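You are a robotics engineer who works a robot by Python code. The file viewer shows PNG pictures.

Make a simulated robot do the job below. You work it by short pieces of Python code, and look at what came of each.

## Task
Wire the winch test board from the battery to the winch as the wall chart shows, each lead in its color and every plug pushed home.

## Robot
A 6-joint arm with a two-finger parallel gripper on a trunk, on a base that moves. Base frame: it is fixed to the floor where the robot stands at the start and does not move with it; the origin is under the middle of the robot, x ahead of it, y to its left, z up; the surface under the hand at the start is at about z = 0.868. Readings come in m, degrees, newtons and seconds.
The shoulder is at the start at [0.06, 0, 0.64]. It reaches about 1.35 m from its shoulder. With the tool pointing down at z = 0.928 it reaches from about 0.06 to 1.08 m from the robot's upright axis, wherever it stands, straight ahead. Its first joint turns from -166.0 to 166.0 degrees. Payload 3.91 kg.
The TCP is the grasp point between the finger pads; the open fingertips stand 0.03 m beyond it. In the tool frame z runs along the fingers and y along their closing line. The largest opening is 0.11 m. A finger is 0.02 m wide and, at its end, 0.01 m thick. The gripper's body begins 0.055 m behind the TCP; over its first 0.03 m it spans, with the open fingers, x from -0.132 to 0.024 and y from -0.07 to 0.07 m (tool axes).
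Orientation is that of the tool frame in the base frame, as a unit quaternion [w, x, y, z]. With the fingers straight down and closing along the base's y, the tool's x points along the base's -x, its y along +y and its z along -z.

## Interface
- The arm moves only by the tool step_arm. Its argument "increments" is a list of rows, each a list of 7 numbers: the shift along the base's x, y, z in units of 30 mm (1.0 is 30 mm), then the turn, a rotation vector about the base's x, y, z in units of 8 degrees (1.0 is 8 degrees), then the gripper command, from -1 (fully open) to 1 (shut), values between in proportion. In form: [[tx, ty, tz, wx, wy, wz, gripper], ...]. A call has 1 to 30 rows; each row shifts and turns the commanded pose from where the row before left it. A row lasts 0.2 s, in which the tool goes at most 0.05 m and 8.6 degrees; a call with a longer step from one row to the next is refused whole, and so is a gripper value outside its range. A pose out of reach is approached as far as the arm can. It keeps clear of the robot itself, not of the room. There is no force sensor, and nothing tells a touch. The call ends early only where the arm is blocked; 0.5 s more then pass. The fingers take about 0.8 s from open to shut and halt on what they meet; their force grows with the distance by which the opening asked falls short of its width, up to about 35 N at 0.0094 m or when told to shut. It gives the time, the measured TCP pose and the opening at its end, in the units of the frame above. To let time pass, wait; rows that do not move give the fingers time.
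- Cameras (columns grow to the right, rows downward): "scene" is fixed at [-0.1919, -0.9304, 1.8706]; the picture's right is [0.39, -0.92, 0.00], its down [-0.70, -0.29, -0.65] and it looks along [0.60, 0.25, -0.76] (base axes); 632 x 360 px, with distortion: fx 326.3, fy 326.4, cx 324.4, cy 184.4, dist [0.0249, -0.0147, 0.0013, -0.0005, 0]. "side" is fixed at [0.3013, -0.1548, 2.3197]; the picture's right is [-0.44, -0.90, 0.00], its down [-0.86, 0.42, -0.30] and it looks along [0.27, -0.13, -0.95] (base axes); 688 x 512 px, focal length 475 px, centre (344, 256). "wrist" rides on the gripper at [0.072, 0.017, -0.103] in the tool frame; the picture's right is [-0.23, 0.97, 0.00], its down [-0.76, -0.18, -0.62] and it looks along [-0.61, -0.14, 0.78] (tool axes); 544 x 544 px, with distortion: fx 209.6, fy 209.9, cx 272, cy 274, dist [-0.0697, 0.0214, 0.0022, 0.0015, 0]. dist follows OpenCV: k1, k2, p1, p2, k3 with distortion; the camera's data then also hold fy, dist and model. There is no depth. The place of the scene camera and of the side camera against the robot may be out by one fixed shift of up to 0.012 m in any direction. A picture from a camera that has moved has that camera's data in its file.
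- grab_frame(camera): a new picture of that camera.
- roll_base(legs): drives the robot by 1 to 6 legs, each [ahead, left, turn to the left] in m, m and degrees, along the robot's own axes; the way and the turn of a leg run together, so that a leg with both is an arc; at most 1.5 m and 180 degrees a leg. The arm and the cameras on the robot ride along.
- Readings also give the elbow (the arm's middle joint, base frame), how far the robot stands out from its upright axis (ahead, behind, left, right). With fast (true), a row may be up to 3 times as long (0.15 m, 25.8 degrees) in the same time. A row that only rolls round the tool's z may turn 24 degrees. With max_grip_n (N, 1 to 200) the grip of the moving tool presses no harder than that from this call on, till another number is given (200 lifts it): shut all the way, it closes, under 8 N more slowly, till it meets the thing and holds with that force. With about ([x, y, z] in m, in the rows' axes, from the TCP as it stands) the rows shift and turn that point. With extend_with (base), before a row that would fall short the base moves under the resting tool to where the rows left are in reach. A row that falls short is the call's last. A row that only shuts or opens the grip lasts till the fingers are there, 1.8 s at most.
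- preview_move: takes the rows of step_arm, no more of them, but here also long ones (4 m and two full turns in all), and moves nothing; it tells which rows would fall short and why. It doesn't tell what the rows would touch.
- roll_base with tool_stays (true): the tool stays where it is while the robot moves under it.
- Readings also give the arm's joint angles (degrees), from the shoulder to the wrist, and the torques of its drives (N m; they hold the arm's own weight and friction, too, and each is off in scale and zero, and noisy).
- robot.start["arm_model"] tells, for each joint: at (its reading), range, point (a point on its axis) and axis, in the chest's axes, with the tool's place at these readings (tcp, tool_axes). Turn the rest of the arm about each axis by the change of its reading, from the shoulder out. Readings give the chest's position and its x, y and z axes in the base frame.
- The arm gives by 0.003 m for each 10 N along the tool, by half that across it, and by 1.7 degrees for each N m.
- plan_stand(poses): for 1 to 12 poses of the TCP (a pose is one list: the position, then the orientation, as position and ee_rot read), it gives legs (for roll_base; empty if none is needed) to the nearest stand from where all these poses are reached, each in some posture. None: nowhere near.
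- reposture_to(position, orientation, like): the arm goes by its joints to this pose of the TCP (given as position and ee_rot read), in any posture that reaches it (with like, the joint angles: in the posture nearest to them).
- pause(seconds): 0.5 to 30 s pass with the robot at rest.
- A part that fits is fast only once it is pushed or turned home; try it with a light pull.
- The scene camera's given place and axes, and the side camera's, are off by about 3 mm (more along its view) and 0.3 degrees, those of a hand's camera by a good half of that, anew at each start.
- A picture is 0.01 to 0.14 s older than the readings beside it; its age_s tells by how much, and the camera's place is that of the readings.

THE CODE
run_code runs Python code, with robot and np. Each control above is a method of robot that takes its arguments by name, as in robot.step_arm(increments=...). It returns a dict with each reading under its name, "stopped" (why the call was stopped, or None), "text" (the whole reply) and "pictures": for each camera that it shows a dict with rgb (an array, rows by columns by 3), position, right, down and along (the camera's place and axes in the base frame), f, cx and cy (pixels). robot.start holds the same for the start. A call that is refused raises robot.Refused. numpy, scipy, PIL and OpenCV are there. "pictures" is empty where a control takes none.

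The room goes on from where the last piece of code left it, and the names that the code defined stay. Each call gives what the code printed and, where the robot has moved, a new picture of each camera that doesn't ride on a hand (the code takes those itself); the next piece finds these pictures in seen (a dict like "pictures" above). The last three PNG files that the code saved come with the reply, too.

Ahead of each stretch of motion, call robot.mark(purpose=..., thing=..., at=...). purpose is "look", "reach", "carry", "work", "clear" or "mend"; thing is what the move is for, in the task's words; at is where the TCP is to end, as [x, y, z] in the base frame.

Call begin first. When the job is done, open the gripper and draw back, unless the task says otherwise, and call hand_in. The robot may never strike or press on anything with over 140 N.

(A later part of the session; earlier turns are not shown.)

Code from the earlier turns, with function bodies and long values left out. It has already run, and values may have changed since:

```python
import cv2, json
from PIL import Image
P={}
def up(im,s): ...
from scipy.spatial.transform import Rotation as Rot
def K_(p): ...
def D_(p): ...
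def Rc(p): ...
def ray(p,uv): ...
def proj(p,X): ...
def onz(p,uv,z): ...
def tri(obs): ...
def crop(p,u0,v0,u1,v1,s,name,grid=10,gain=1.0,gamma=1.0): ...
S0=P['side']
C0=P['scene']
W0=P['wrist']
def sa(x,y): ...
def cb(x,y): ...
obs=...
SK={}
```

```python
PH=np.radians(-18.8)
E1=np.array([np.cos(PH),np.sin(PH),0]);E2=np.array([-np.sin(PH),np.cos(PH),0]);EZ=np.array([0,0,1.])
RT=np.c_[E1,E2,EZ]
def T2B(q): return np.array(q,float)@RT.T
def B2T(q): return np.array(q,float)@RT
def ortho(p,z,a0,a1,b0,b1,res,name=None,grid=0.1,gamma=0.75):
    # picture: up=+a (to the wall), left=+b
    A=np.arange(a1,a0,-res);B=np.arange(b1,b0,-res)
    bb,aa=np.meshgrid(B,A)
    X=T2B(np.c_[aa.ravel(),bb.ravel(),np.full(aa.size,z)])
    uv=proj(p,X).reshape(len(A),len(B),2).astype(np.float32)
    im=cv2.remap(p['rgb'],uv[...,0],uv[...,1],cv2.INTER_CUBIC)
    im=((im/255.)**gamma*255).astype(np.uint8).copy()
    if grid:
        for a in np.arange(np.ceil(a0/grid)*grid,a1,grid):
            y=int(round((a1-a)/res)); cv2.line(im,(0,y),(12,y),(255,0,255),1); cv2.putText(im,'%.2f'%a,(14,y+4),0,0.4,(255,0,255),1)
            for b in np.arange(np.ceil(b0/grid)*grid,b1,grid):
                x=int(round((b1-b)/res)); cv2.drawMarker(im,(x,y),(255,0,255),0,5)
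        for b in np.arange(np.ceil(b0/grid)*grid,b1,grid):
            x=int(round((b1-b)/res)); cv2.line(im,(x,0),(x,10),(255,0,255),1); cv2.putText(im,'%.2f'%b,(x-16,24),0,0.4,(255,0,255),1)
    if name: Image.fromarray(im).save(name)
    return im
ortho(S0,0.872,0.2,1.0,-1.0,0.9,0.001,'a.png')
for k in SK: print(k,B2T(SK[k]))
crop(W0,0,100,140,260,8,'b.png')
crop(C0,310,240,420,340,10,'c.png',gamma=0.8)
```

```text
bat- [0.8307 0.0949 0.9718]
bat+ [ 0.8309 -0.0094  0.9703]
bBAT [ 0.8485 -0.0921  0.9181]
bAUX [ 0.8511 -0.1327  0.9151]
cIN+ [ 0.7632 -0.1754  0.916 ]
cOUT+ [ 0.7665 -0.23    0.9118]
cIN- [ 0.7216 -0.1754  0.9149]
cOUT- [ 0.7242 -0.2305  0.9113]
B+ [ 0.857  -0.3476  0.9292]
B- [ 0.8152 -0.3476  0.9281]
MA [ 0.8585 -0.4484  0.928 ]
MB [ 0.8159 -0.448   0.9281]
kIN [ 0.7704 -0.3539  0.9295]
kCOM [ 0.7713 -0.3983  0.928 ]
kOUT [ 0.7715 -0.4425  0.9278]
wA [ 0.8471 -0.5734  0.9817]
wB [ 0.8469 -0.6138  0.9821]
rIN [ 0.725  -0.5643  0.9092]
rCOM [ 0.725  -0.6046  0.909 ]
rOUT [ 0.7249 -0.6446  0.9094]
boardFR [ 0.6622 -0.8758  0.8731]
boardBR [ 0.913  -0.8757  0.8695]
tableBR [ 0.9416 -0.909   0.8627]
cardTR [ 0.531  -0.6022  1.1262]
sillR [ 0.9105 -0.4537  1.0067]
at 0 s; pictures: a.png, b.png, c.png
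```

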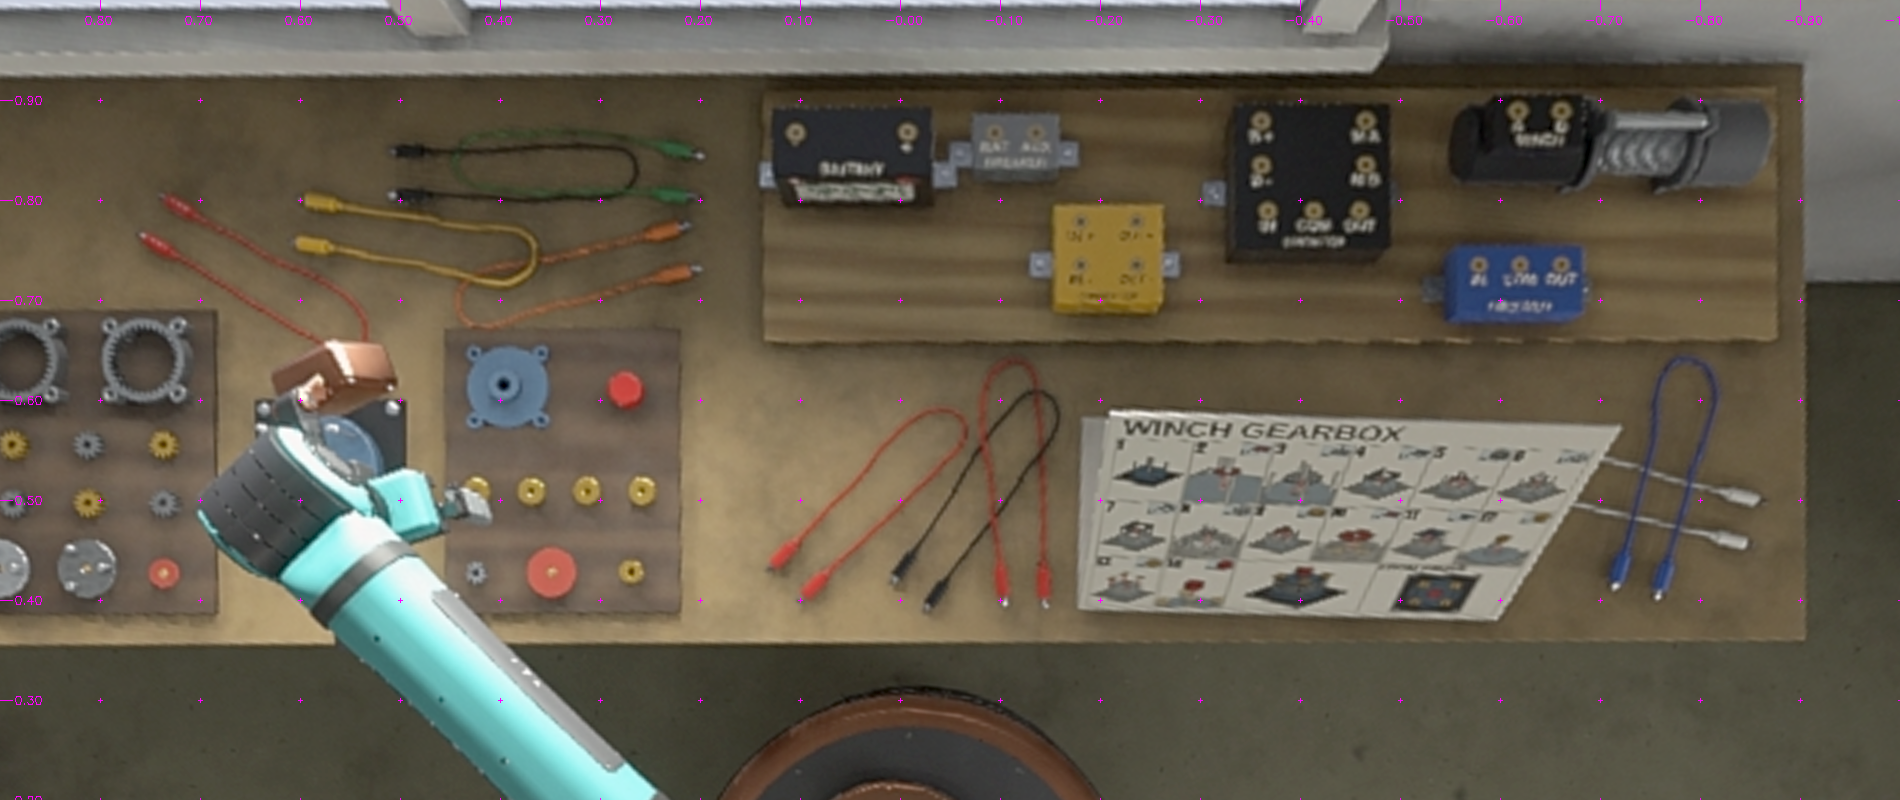

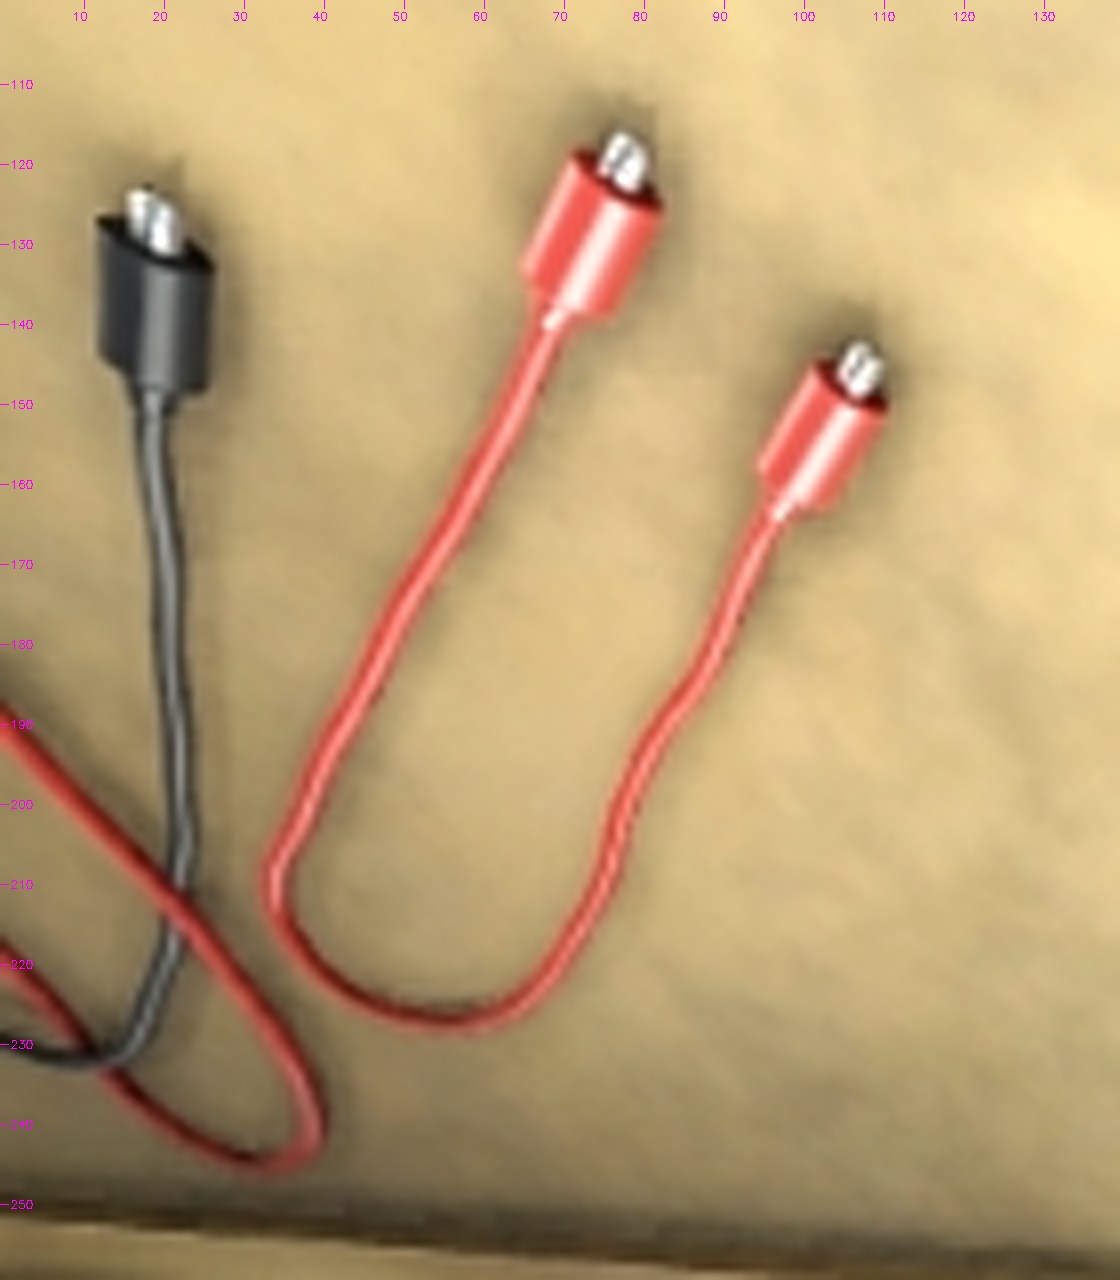

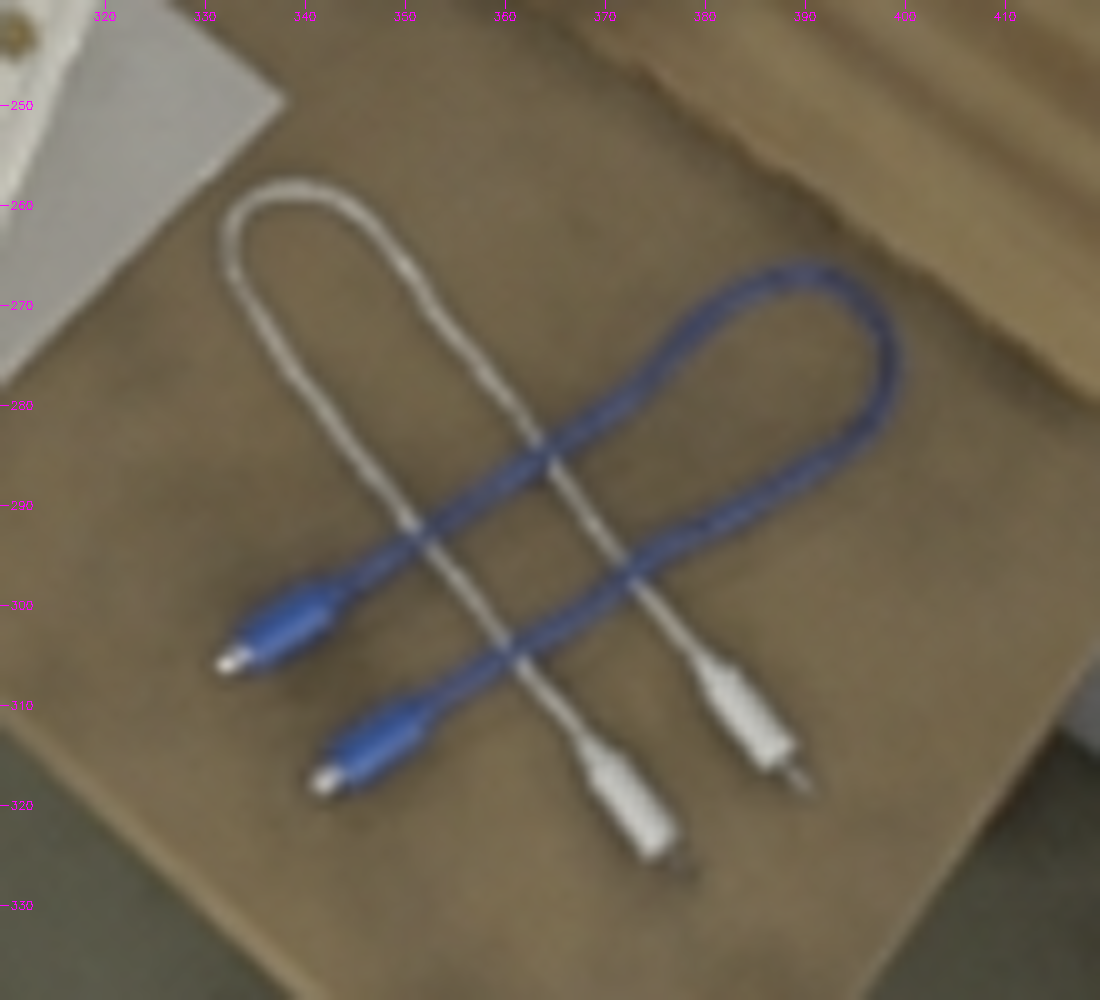

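```python
def q2R(q): return Rot.from_quat([q[1],q[2],q[3],q[0]]).as_matrix()
def R2q(R):
    q=Rot.from_matrix(R).as_quat(); return [q[3],q[0],q[1],q[2]]
r0=robot.grab_frame(camera='wrist')
print({k:v for k,v in r0.items() if k not in('pictures','text')})
p0=np.array(robot.start['position']);R0=q2R(robot.start['ee_rot'])
print('cam in tool',R0.T@(W0['position']-p0)); print(R0.T@Rc(W0))
def draw(im,p,X,u0,v0,s,col=(0,255,0),closed=True):
    uv=(proj(p,X)-[u0,v0]+0.5)*s
    if len(X)==1: cv2.drawMarker(im,tuple(int(round(t)) for t in uv[0]),col,0,9)
    else: cv2.polylines(im,[np.round(uv).astype(np.int32)],closed,col,1,cv2.LINE_AA)
im=crop(W0,80,180,500,400,4,None)
for sy in(-1,1):
    X=np.array([[-.01,.055*sy,.03],[.01,.055*sy,.03],[.01,.055*sy,-.045],[-.01,.055*sy,-.045]])@R0.T+p0
    draw(im,W0,X,80,180,4)
    for z in (0,0.01,0.02): draw(im,W0,np.array([[-.01,.055*sy,z],[.01,.055*sy,z]])@R0.T+p0,80,180,4,(255,0,0))
Image.fromarray(im).save('a.png')
def box(lo,hi):
    c=np.array([[x,y,z] for x in(lo[0],hi[0]) for y in(lo[1],hi[1]) for z in(lo[2],hi[2])])
    return [c[[i,j]] for i in range(8) for j in range(i+1,8) if bin(i^j).count('1')==1]
im=crop(C0,80,15,170,115,12,None)
for e in box([-.132,-.07,-.085],[.024,.07,-.055]): draw(im,C0,e@R0.T+p0,80,15,12)
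draw(im,C0,W0['position'][None],80,15,12,(255,0,0)); draw(im,C0,p0[None],80,15,12,(255,0,0))
Image.fromarray(im).save('b.png')
im=crop(S0,80,310,200,410,10,None)
for e in box([-.132,-.07,-.085],[.024,.07,-.055]): draw(im,S0,e@R0.T+p0,80,310,10)
draw(im,S0,W0['position'][None],80,310,10,(255,0,0)); draw(im,S0,p0[None],80,310,10,(255,0,0))
Image.fromarray(im).save('c.png')
```

```text
{'stopped': None, 'taken': ''}
cam in tool [ 0.0716  0.019  -0.1041]
[[-0.2277 -0.7622 -0.606 ]
 [ 0.9737 -0.1784 -0.1415]
 [-0.0002 -0.6223  0.7828]]
at 0 s; pictures: a.png, b.png, c.png
```

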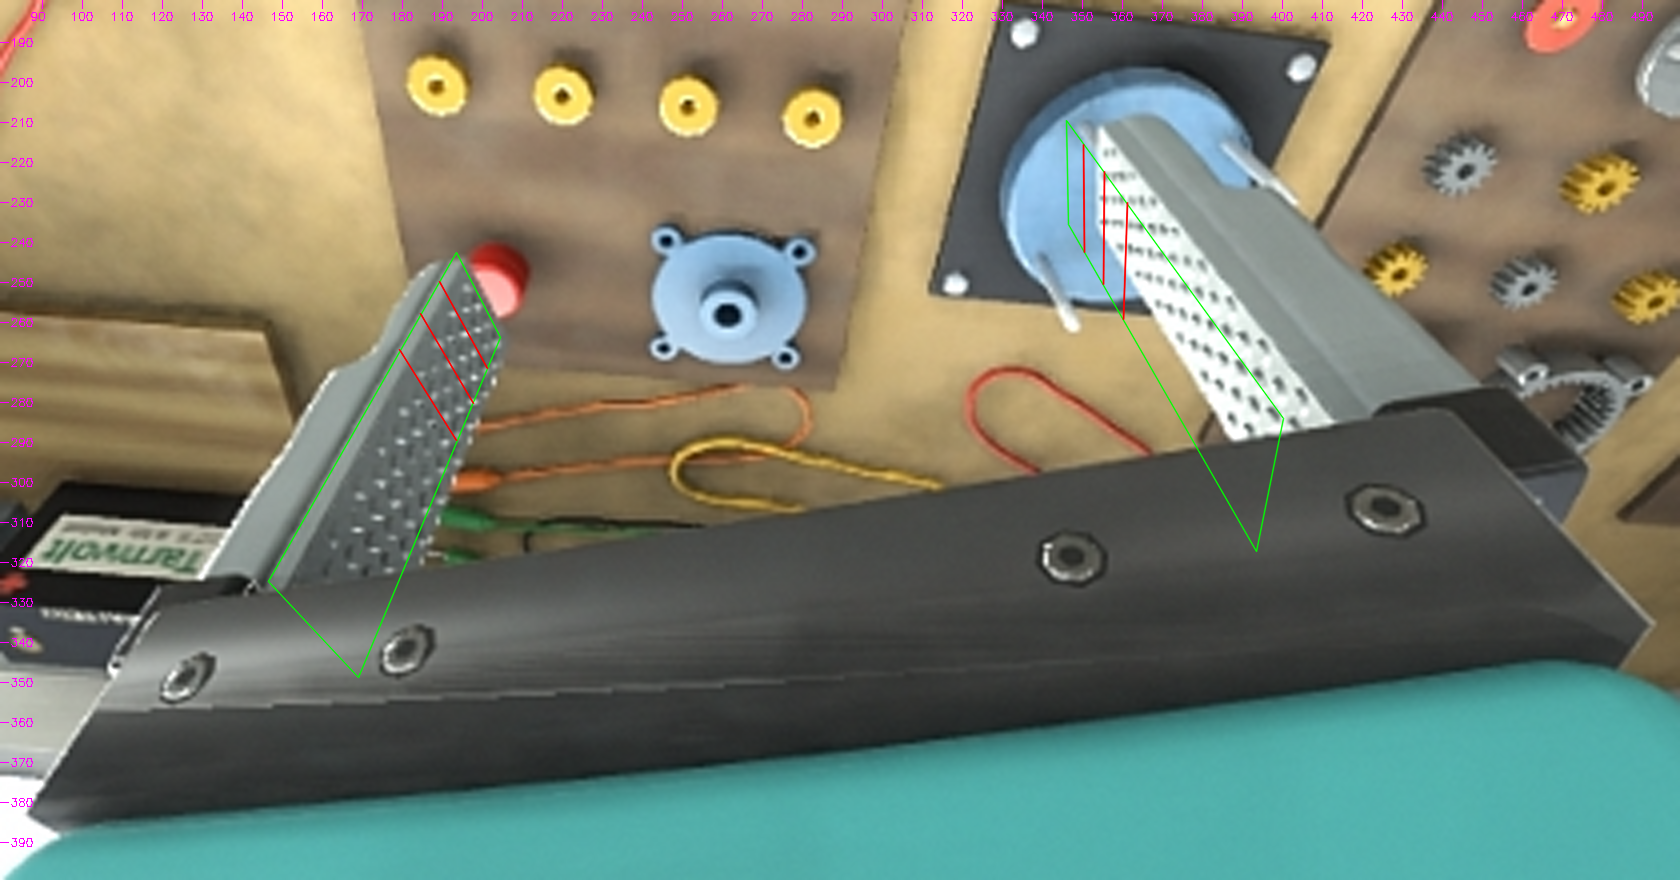

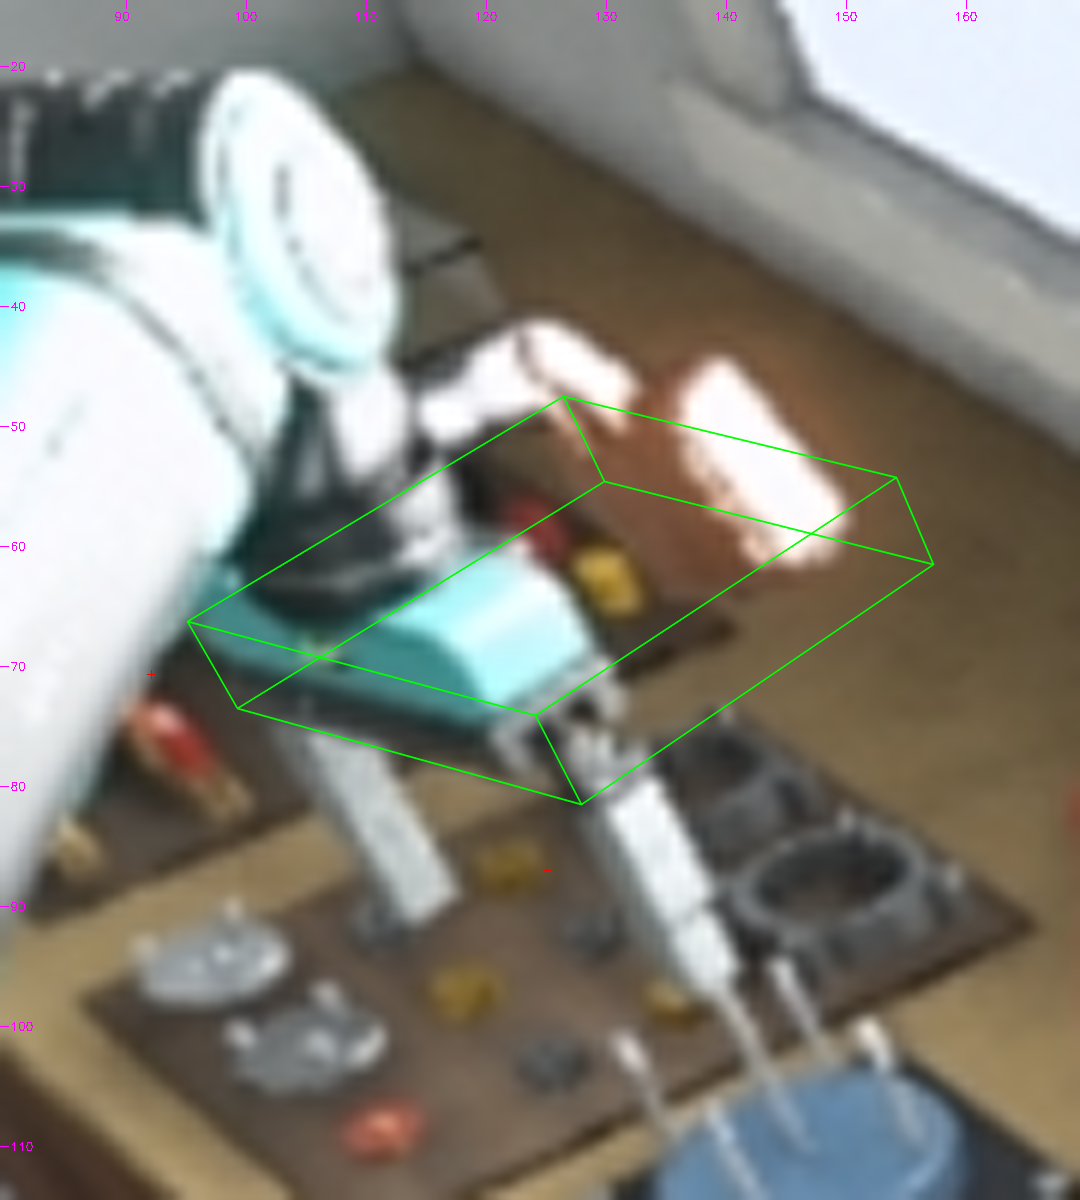

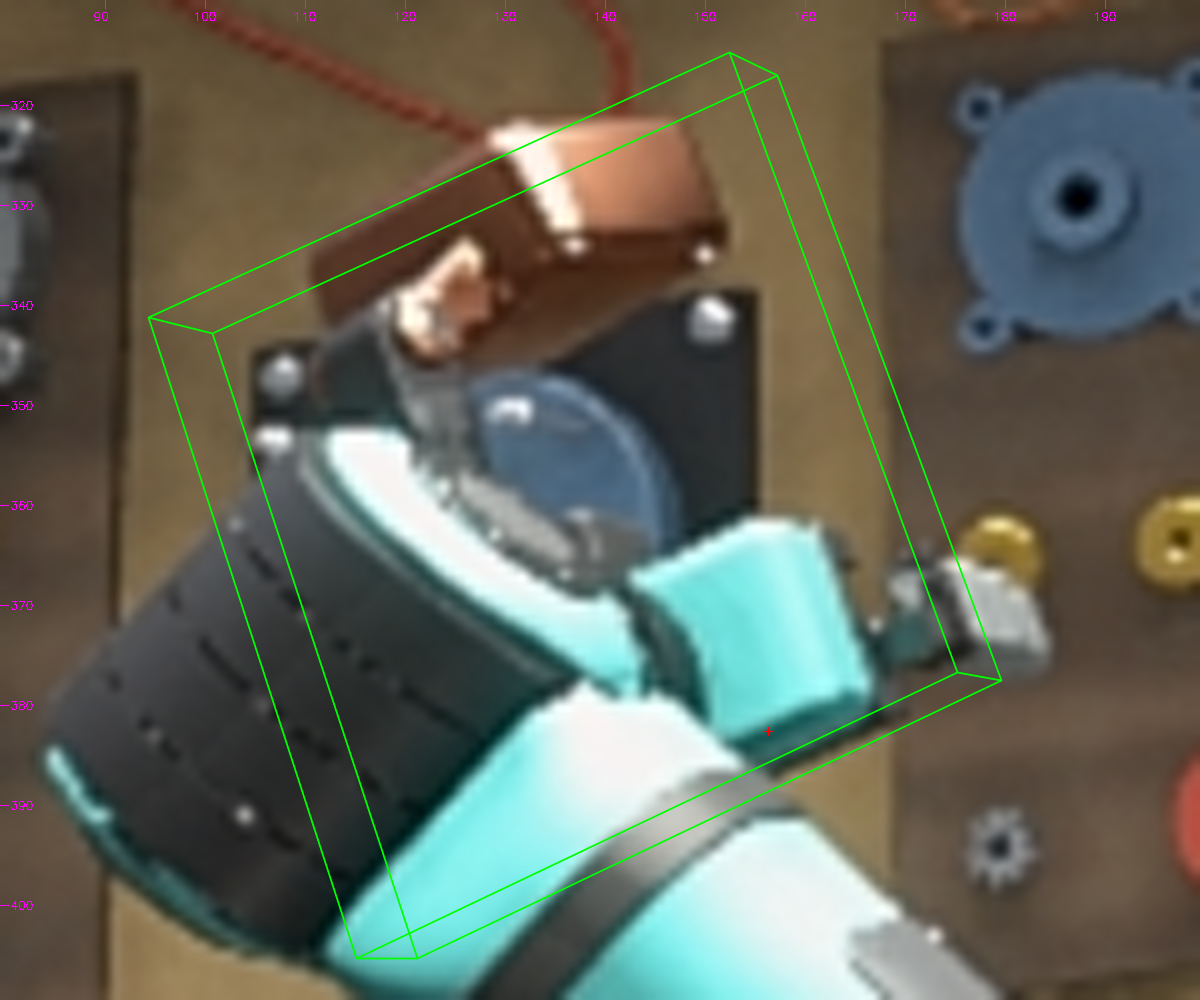

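```python
i1=crop(S0,410,150,480,220,12,None,gamma=0.8); i2=crop(C0,330,110,400,180,12,None,gamma=0.8)
Image.fromarray(np.hstack([i1,i2])).save('a.png')
crop(C0,0,0,632,360,2.8,'b.png',grid=20,gamma=0.6)
crop(S0,380,60,688,512,3,'c.png',grid=20,gamma=0.6)
```

```text
at 0 s; pictures: a.png, b.png, c.png
```

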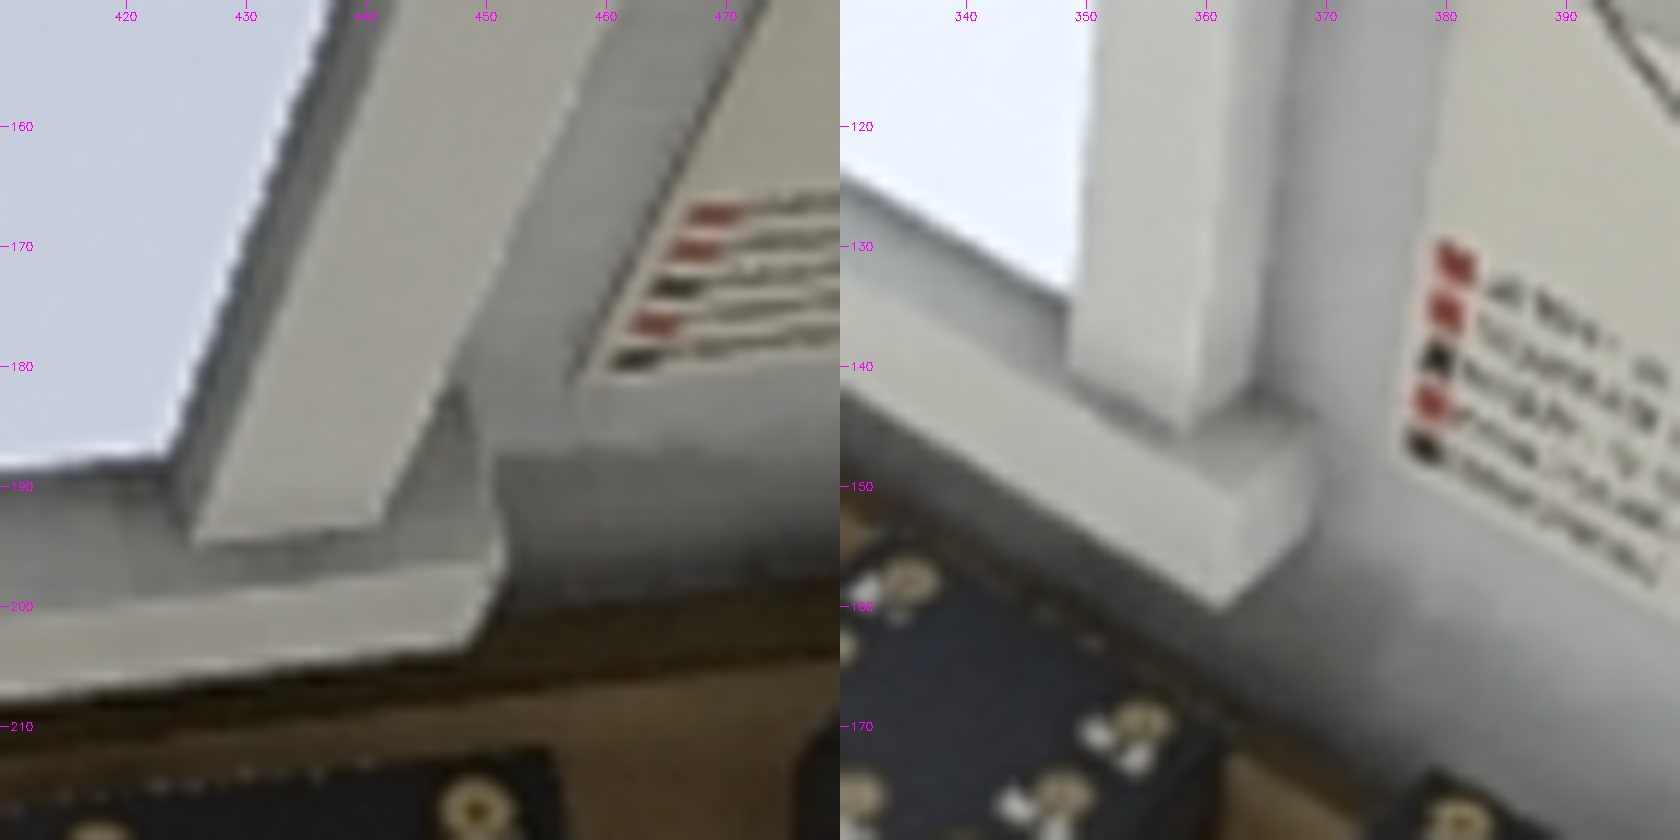

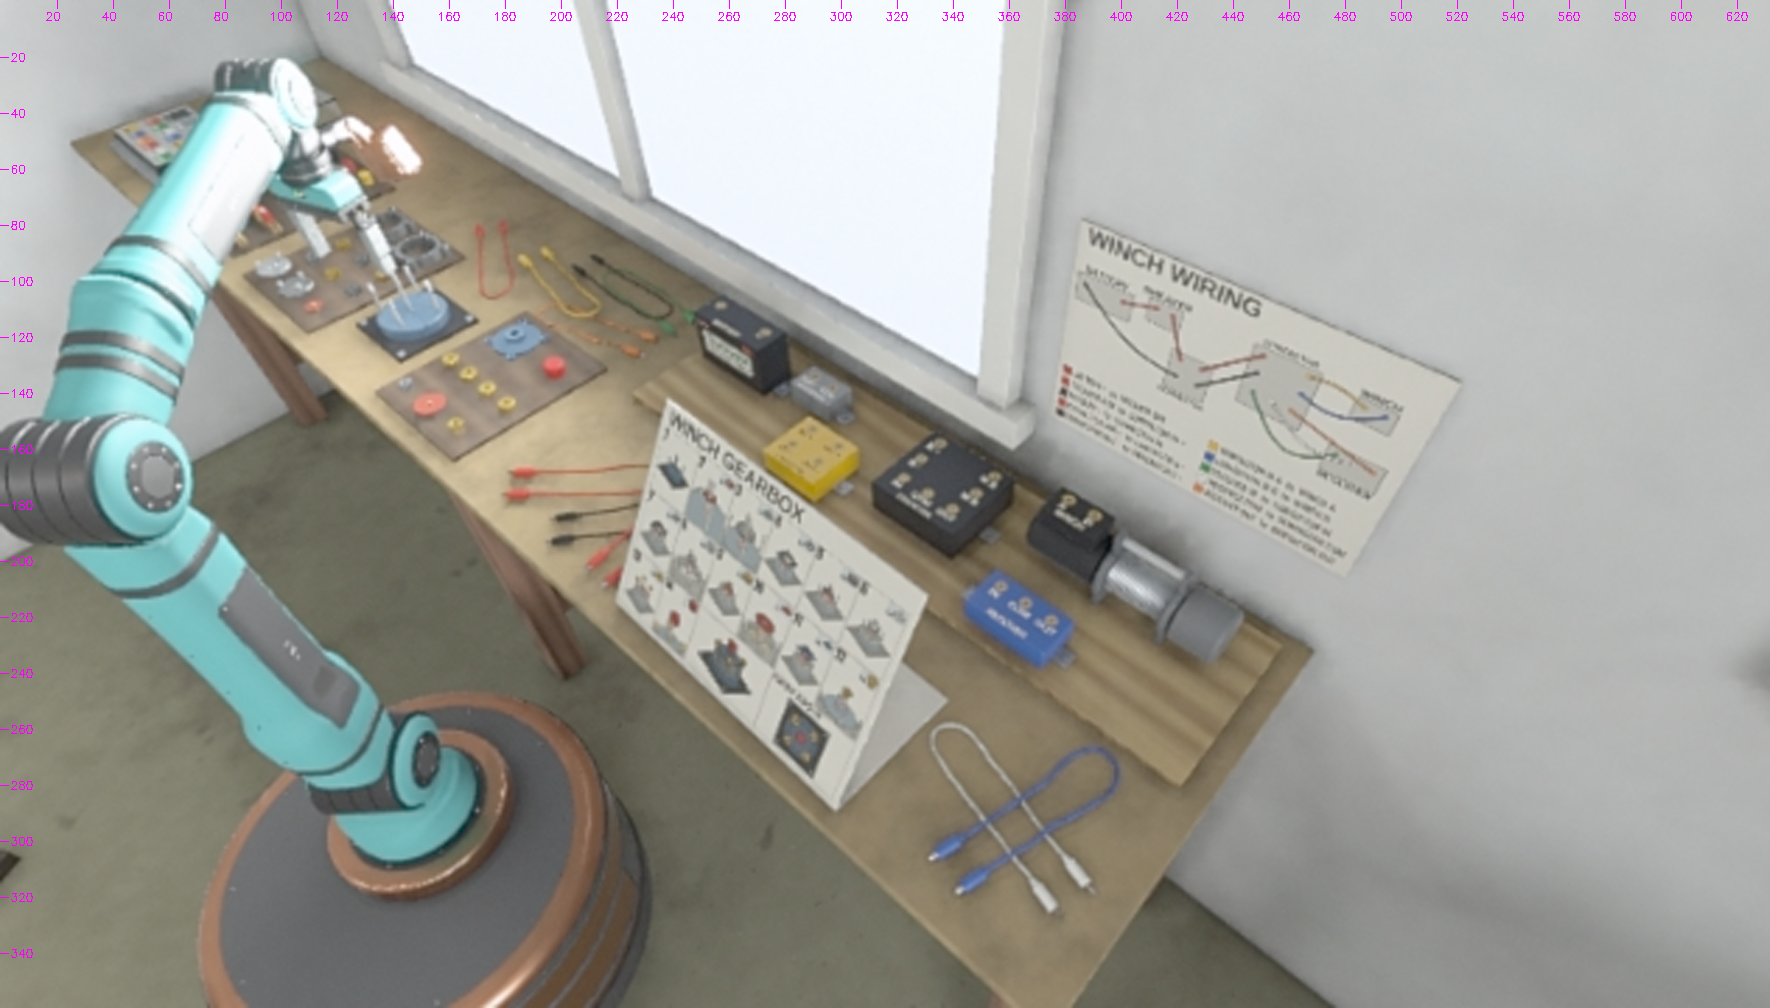

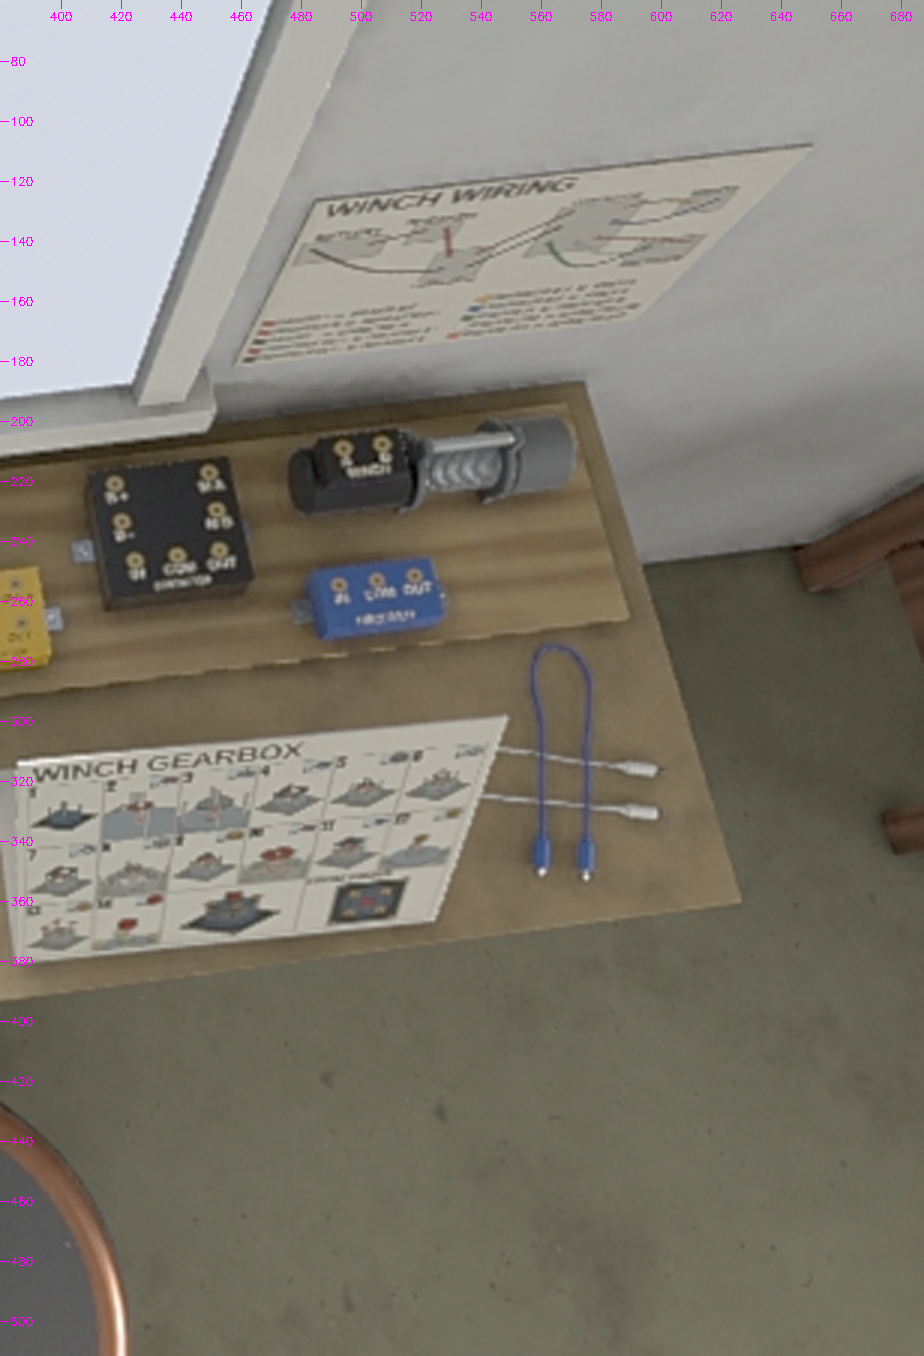

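```python
def cv_(x,y,u0,v0,s): return np.array([u0+x/s-0.5,v0+y/s-0.5])
def T(a,b,n):
    X,e=tri([(S0,a),(C0,b)]); print(n,B2T(X),e); return B2T(X)
s1=lambda x,y:cv_(x,y,410,150,12); c1=lambda x,y:cv_(x-840,y,330,110,12)
T(s1(503,556),c1(1226,500),'sill top front right');T(s1(472,648),c1(1224,608),'sill bottom front right')
T(s1(192,543),c1(1068,372),'frame L front');T(s1(380,523),c1(1188,436),'frame R front')
s2=lambda x,y:cv_(x,y,380,60,3); c2=lambda x,y:cv_(x,y,0,0,2.8)
ch=[T(s2(316,199),c2(1084,219),'chart TL'),T(s2(813,144),c2(1462,382),'chart TR'),T(s2(636,320),c2(1346,578),'chart BR'),T(s2(234,365),c2(1052,420),'chart BL')]
T(s2(18,762),c2(668,399),'card TL');T(s2(508,716),c2(928,596),'card TR');T(s2(435,921),c2(836,808),'card BR');T(s2(14,962),c2(616,602),'card BL')
print('card foot',B2T(onz(C0,c2(947,700),0.868)))
for n,uv in dict(leg1=c2(570,678),leg2=c2(310,425),dark=c2(18,858)).items(): print(n,B2T(onz(C0,uv,0)))
print('leg R top',B2T(onz(C0,c2(998,1000),0.7)))
for uv in [s2(808,590),s2(892,850),s2(650,563)]: print('chair',B2T(onz(S0,uv,0)))
# rectify chart
A=np.mean([c[0] for c in ch]); res=0.0003
bb,zz=np.meshgrid(np.arange(-0.48,-0.94,-res),np.arange(1.33,0.98,-res))
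X=T2B(np.c_[np.full(bb.size,A),bb.ravel(),zz.ravel()])
fr=[robot.grab_frame(camera='scene')['pictures']['scene']['rgb'].astype(np.float32) for i in range(8)]
av=np.mean(fr,0)
uv=proj(C0,X).reshape(*bb.shape,2).astype(np.float32)
im=cv2.remap(av,uv[...,0],uv[...,1],cv2.INTER_LANCZOS4)
Image.fromarray(np.clip((im-40)*1.6,0,255).astype(np.uint8)).save('a.png')
print(np.std(fr,0).mean())
```

```text
sill top front right [ 0.8959 -0.4465  1.0022] [array([-0.3,  0.7]), array([ 0.5, -0.3])]
sill bottom front right [ 0.8941 -0.4494  0.9545] [array([ 0. , -0.1]), array([-0.1,  0.1])]
frame L front [ 0.9101 -0.3697  1.0011] [array([-0.2,  0.6]), array([ 0.4, -0.2])]
frame R front [ 0.9105 -0.4184  1.0014] [array([-0.1,  0.3]), array([ 0.2, -0.1])]
chart TL [ 0.9439 -0.4739  1.3034] [array([-0.1,  0.1]), array([ 0.1, -0.1])]
chart TR [ 0.9446 -0.8946  1.3039] [array([ 0., -0.]), array([-0.1,  0. ])]
chart BR [ 0.943  -0.8967  1.0035] [array([ 0.1, -0.1]), array([-0.1,  0.1])]
chart BL [ 0.9447 -0.4763  0.9954] [array([-0.3,  0.8]), array([ 0.6, -0.4])]
card TL [ 0.5424 -0.1808  1.1282] [array([-0.2,  0.8]), array([ 0.5, -0.3])]
card TR [ 0.5308 -0.6027  1.1259] [array([-0.2,  0.6]), array([ 0.5, -0.3])]
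card BR [ 0.3805 -0.5985  0.8678] [array([-0.,  0.]), array([ 0., -0.])]
card BL [ 0.3915 -0.1764  0.8638] [array([-0.1,  0.7]), array([ 0.5, -0.3])]
card foot [ 0.5686 -0.6045  0.868 ]
leg1 [0.4204 0.3846 0.    ]
leg2 [0.4188 1.6662 0.    ]
dark [-0.5609  0.8695  0.    ]
leg R top [ 0.386  -0.8416  0.7   ]
chair [ 0.8691 -1.6899  0.    ]
chair [ 0.426  -1.6855  0.    ]
chair [ 0.9498 -1.4358  0.    ]
0.6829612
at 0 s; pictures: a.png
```

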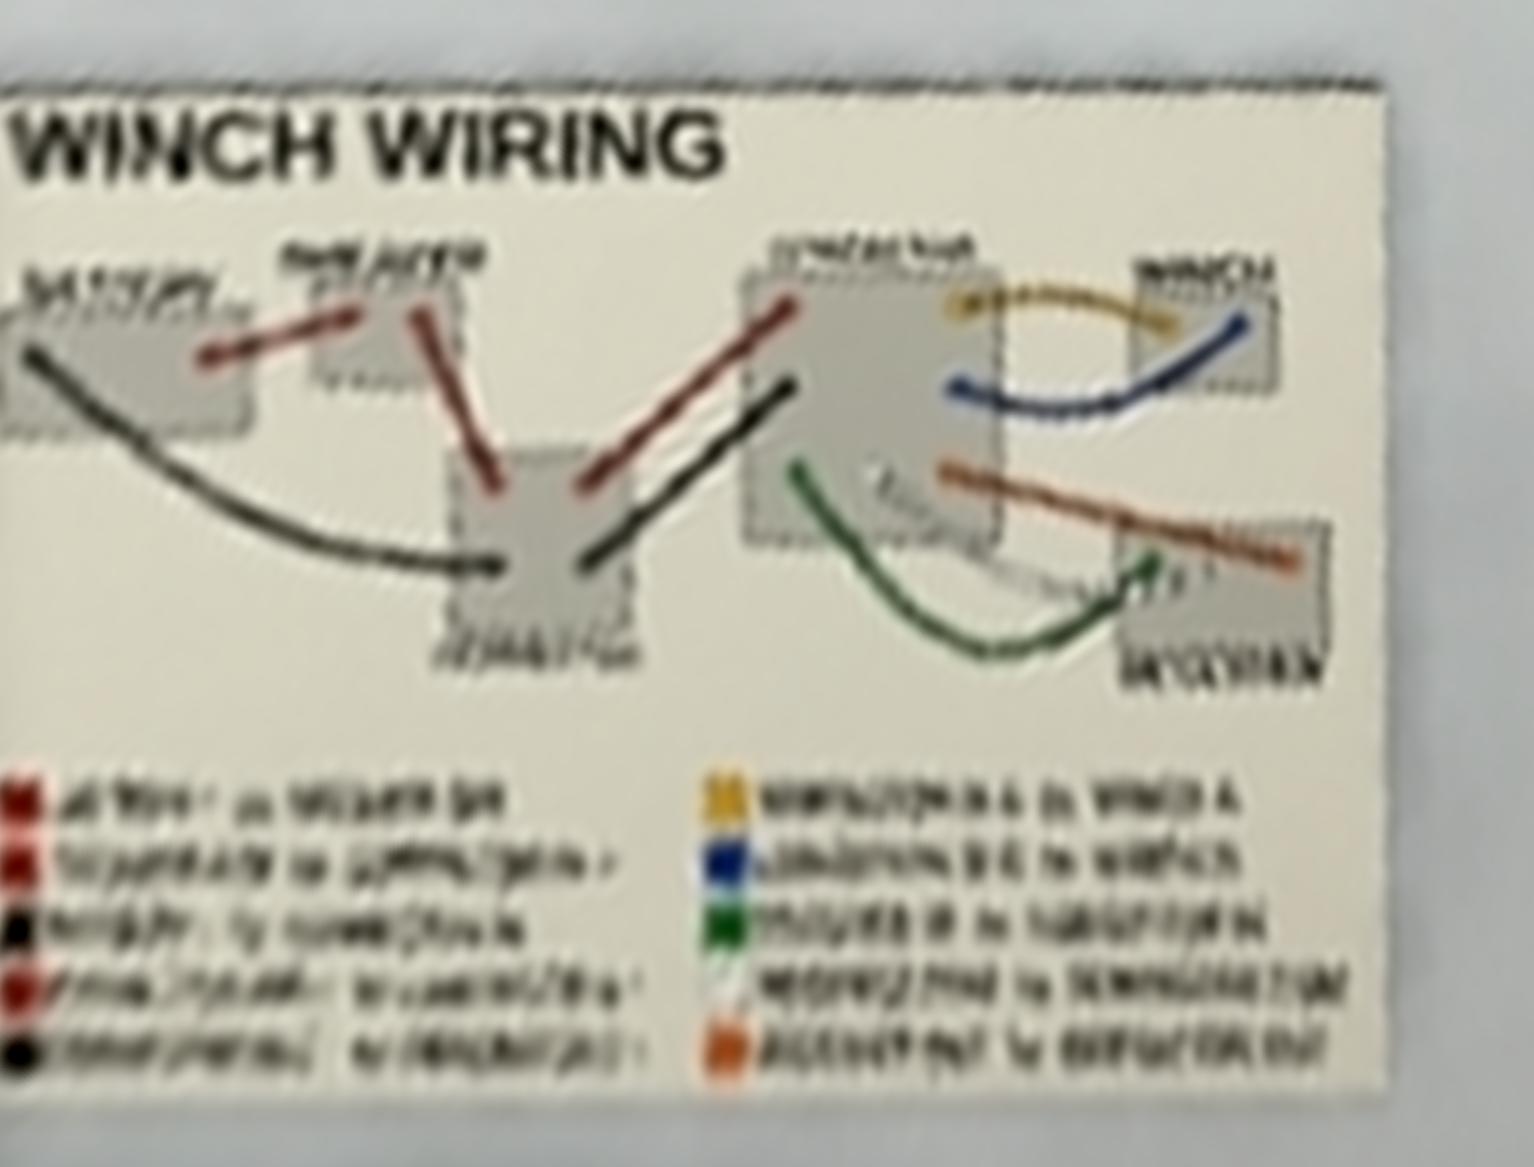

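```python
AM=robot.start['arm_model']
JI=[0,1,3,4,5,6]
JP=np.array(AM['point'])[JI];JA=np.array(AM['axis'])[JI];JA=JA/np.linalg.norm(JA,axis=1)[:,None]
J0=np.array(AM['at'])[JI];JR=np.array(AM['range'])[JI]
TCP0=np.array(AM['tcp']);TA0=np.array(AM['tool_axes']).T
U_,S_,V_=np.linalg.svd(TA0);TA0=U_@V_
def rodr(a,t):
    K=np.array([[0,-a[2],a[1]],[a[2],0,-a[0]],[-a[1],a[0],0]]); return np.eye(3)+np.sin(t)*K+(1-np.cos(t))*K@K
def chest_of(r): return np.array(r['chest position']),np.array(r['chest axes']).T
CH0=chest_of(robot.start)
def chest_at(x,y,h):
    Rz=rodr([0,0,1],np.radians(h)); return np.array([x,y,0])+Rz@np.array([0.0631,0.0001,0.6392]),Rz@CH0[1]
def fk(q,ch):
    R=ch[1].copy();t=ch[0].copy();L=[]
    for i in range(6):
        Ri=rodr(JA[i],np.radians(q[i]-J0[i])); t=t+R@(JP[i]-Ri@JP[i]); R=R@Ri; L.append((R,t))
    return R@TCP0+t,R@TA0,L
def ik(p,Rt,ch,q0,it=40):
    q=np.array(q0,float)
    for k in range(it):
        x,R,L=fk(q,ch)
        e=np.r_[p-x,0.3*Rot.from_matrix(Rt@R.T).as_rotvec()]
        if np.linalg.norm(e)<2e-5: return q,True
        J=np.zeros((6,6))
        for i in range(6):
            a=L[i][0]@JA[i];o=L[i][0]@JP[i]+L[i][1];J[:3,i]=np.cross(a,x-o);J[3:,i]=0.3*a
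        dq=J.T@np.linalg.solve(J@J.T+1e-6*np.eye(6),e)
        m=np.abs(dq).max()
        if m>0.4: dq*=0.4/m
        q+=np.degrees(dq)
    return q,False
def q6(r): return np.array(r['joint angles'])[JI]
x,R,L=fk(q6(robot.start),CH0);print(x,p0,R)
side_=JA[1]; fa=JA[3]
# spheres: (link, centre in chest frame at start, radius)
def seg(l,a,b,r,n): return [(l,np.array(a)+(np.array(b)-a)*t,r) for t in np.linspace(0,1,n)]
back=-np.cross(side_,[0,0,1.])
ARM=seg(1,JP[1],JP[2],0.075,10)+seg(2,JP[2]-0.04*side_,JP[2]+0.04*side_,0.07,3)+seg(2,JP[3]-0.12*fa,JP[3],0.055,4)+seg(3,JP[3],JP[4]-0.05*fa,0.046,16)+seg(3,JP[4]-0.025*side_,JP[4]+0.025*side_,0.048,3)+seg(4,JP[4],JP[5],0.036,4)
def armpts(L): return np.array([L[l][0]@c+L[l][1] for l,c,r in ARM]),np.array([r for l,c,r in ARM])
def overlay(p,u0,v0,u1,v1,s,L):
    im=crop(p,u0,v0,u1,v1,s,None)
    C,Rr=armpts(L)
    for c,r in zip(C,Rr):
        uv=(proj(p,c)-[u0,v0]+0.5)*s; d=(c-p['position'])@Rc(p)
        cv2.circle(im,tuple(int(t) for t in uv),int(r*p['f']/d[2]*s),(255,0,0),1,cv2.LINE_AA)
    return im
Image.fromarray(overlay(S0,60,300,400,512,4.5,L)).save('a.png')
Image.fromarray(overlay(C0,0,0,240,330,4,L)).save('b.png')
# hand body from wrist picture, on plane x=const in the tool
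def intool(p,uv,pt,Rt,ax,val):
    d=Rt.T@ray(p,uv);o=Rt.T@(p['position']-pt); return o+d*(val-o[ax])/d[ax]
for uv in [(87,384),(493,336),(108,346),(442,282),(0,520),(96,389),(470,345),(543,405)]: print(uv,intool(W0,uv,p0,R0,0,0.024),intool(W0,uv,p0,R0,0,0.02))
```

```text
[0.5436 0.2305 1.1392] [0.5473 0.2282 1.1375] [[-1.     -0.0016  0.0023]
 [-0.0016  1.     -0.0009]
 [-0.0023 -0.0009 -1.    ]]
(87, 384) [ 0.024  -0.0483 -0.0783] [ 0.02   -0.0539 -0.0762]
(493, 336) [ 0.024   0.0574 -0.0784] [ 0.02    0.0607 -0.0762]
(108, 346) [ 0.024  -0.05   -0.0655] [ 0.02   -0.0558 -0.0623]
(442, 282) [ 0.024   0.0576 -0.0604] [ 0.02    0.0608 -0.0567]
(0, 520) [ 0.024  -0.0455 -0.1021] [ 0.02   -0.051  -0.1019]
(96, 389) [ 0.024  -0.0436 -0.0801] [ 0.02   -0.0489 -0.0781]
(470, 345) [ 0.024   0.0518 -0.0797] [ 0.02    0.0546 -0.0777]
(543, 405) [ 0.024   0.0547 -0.0913] [ 0.02    0.0577 -0.0902]
at 0 s; pictures: a.png, b.png
```

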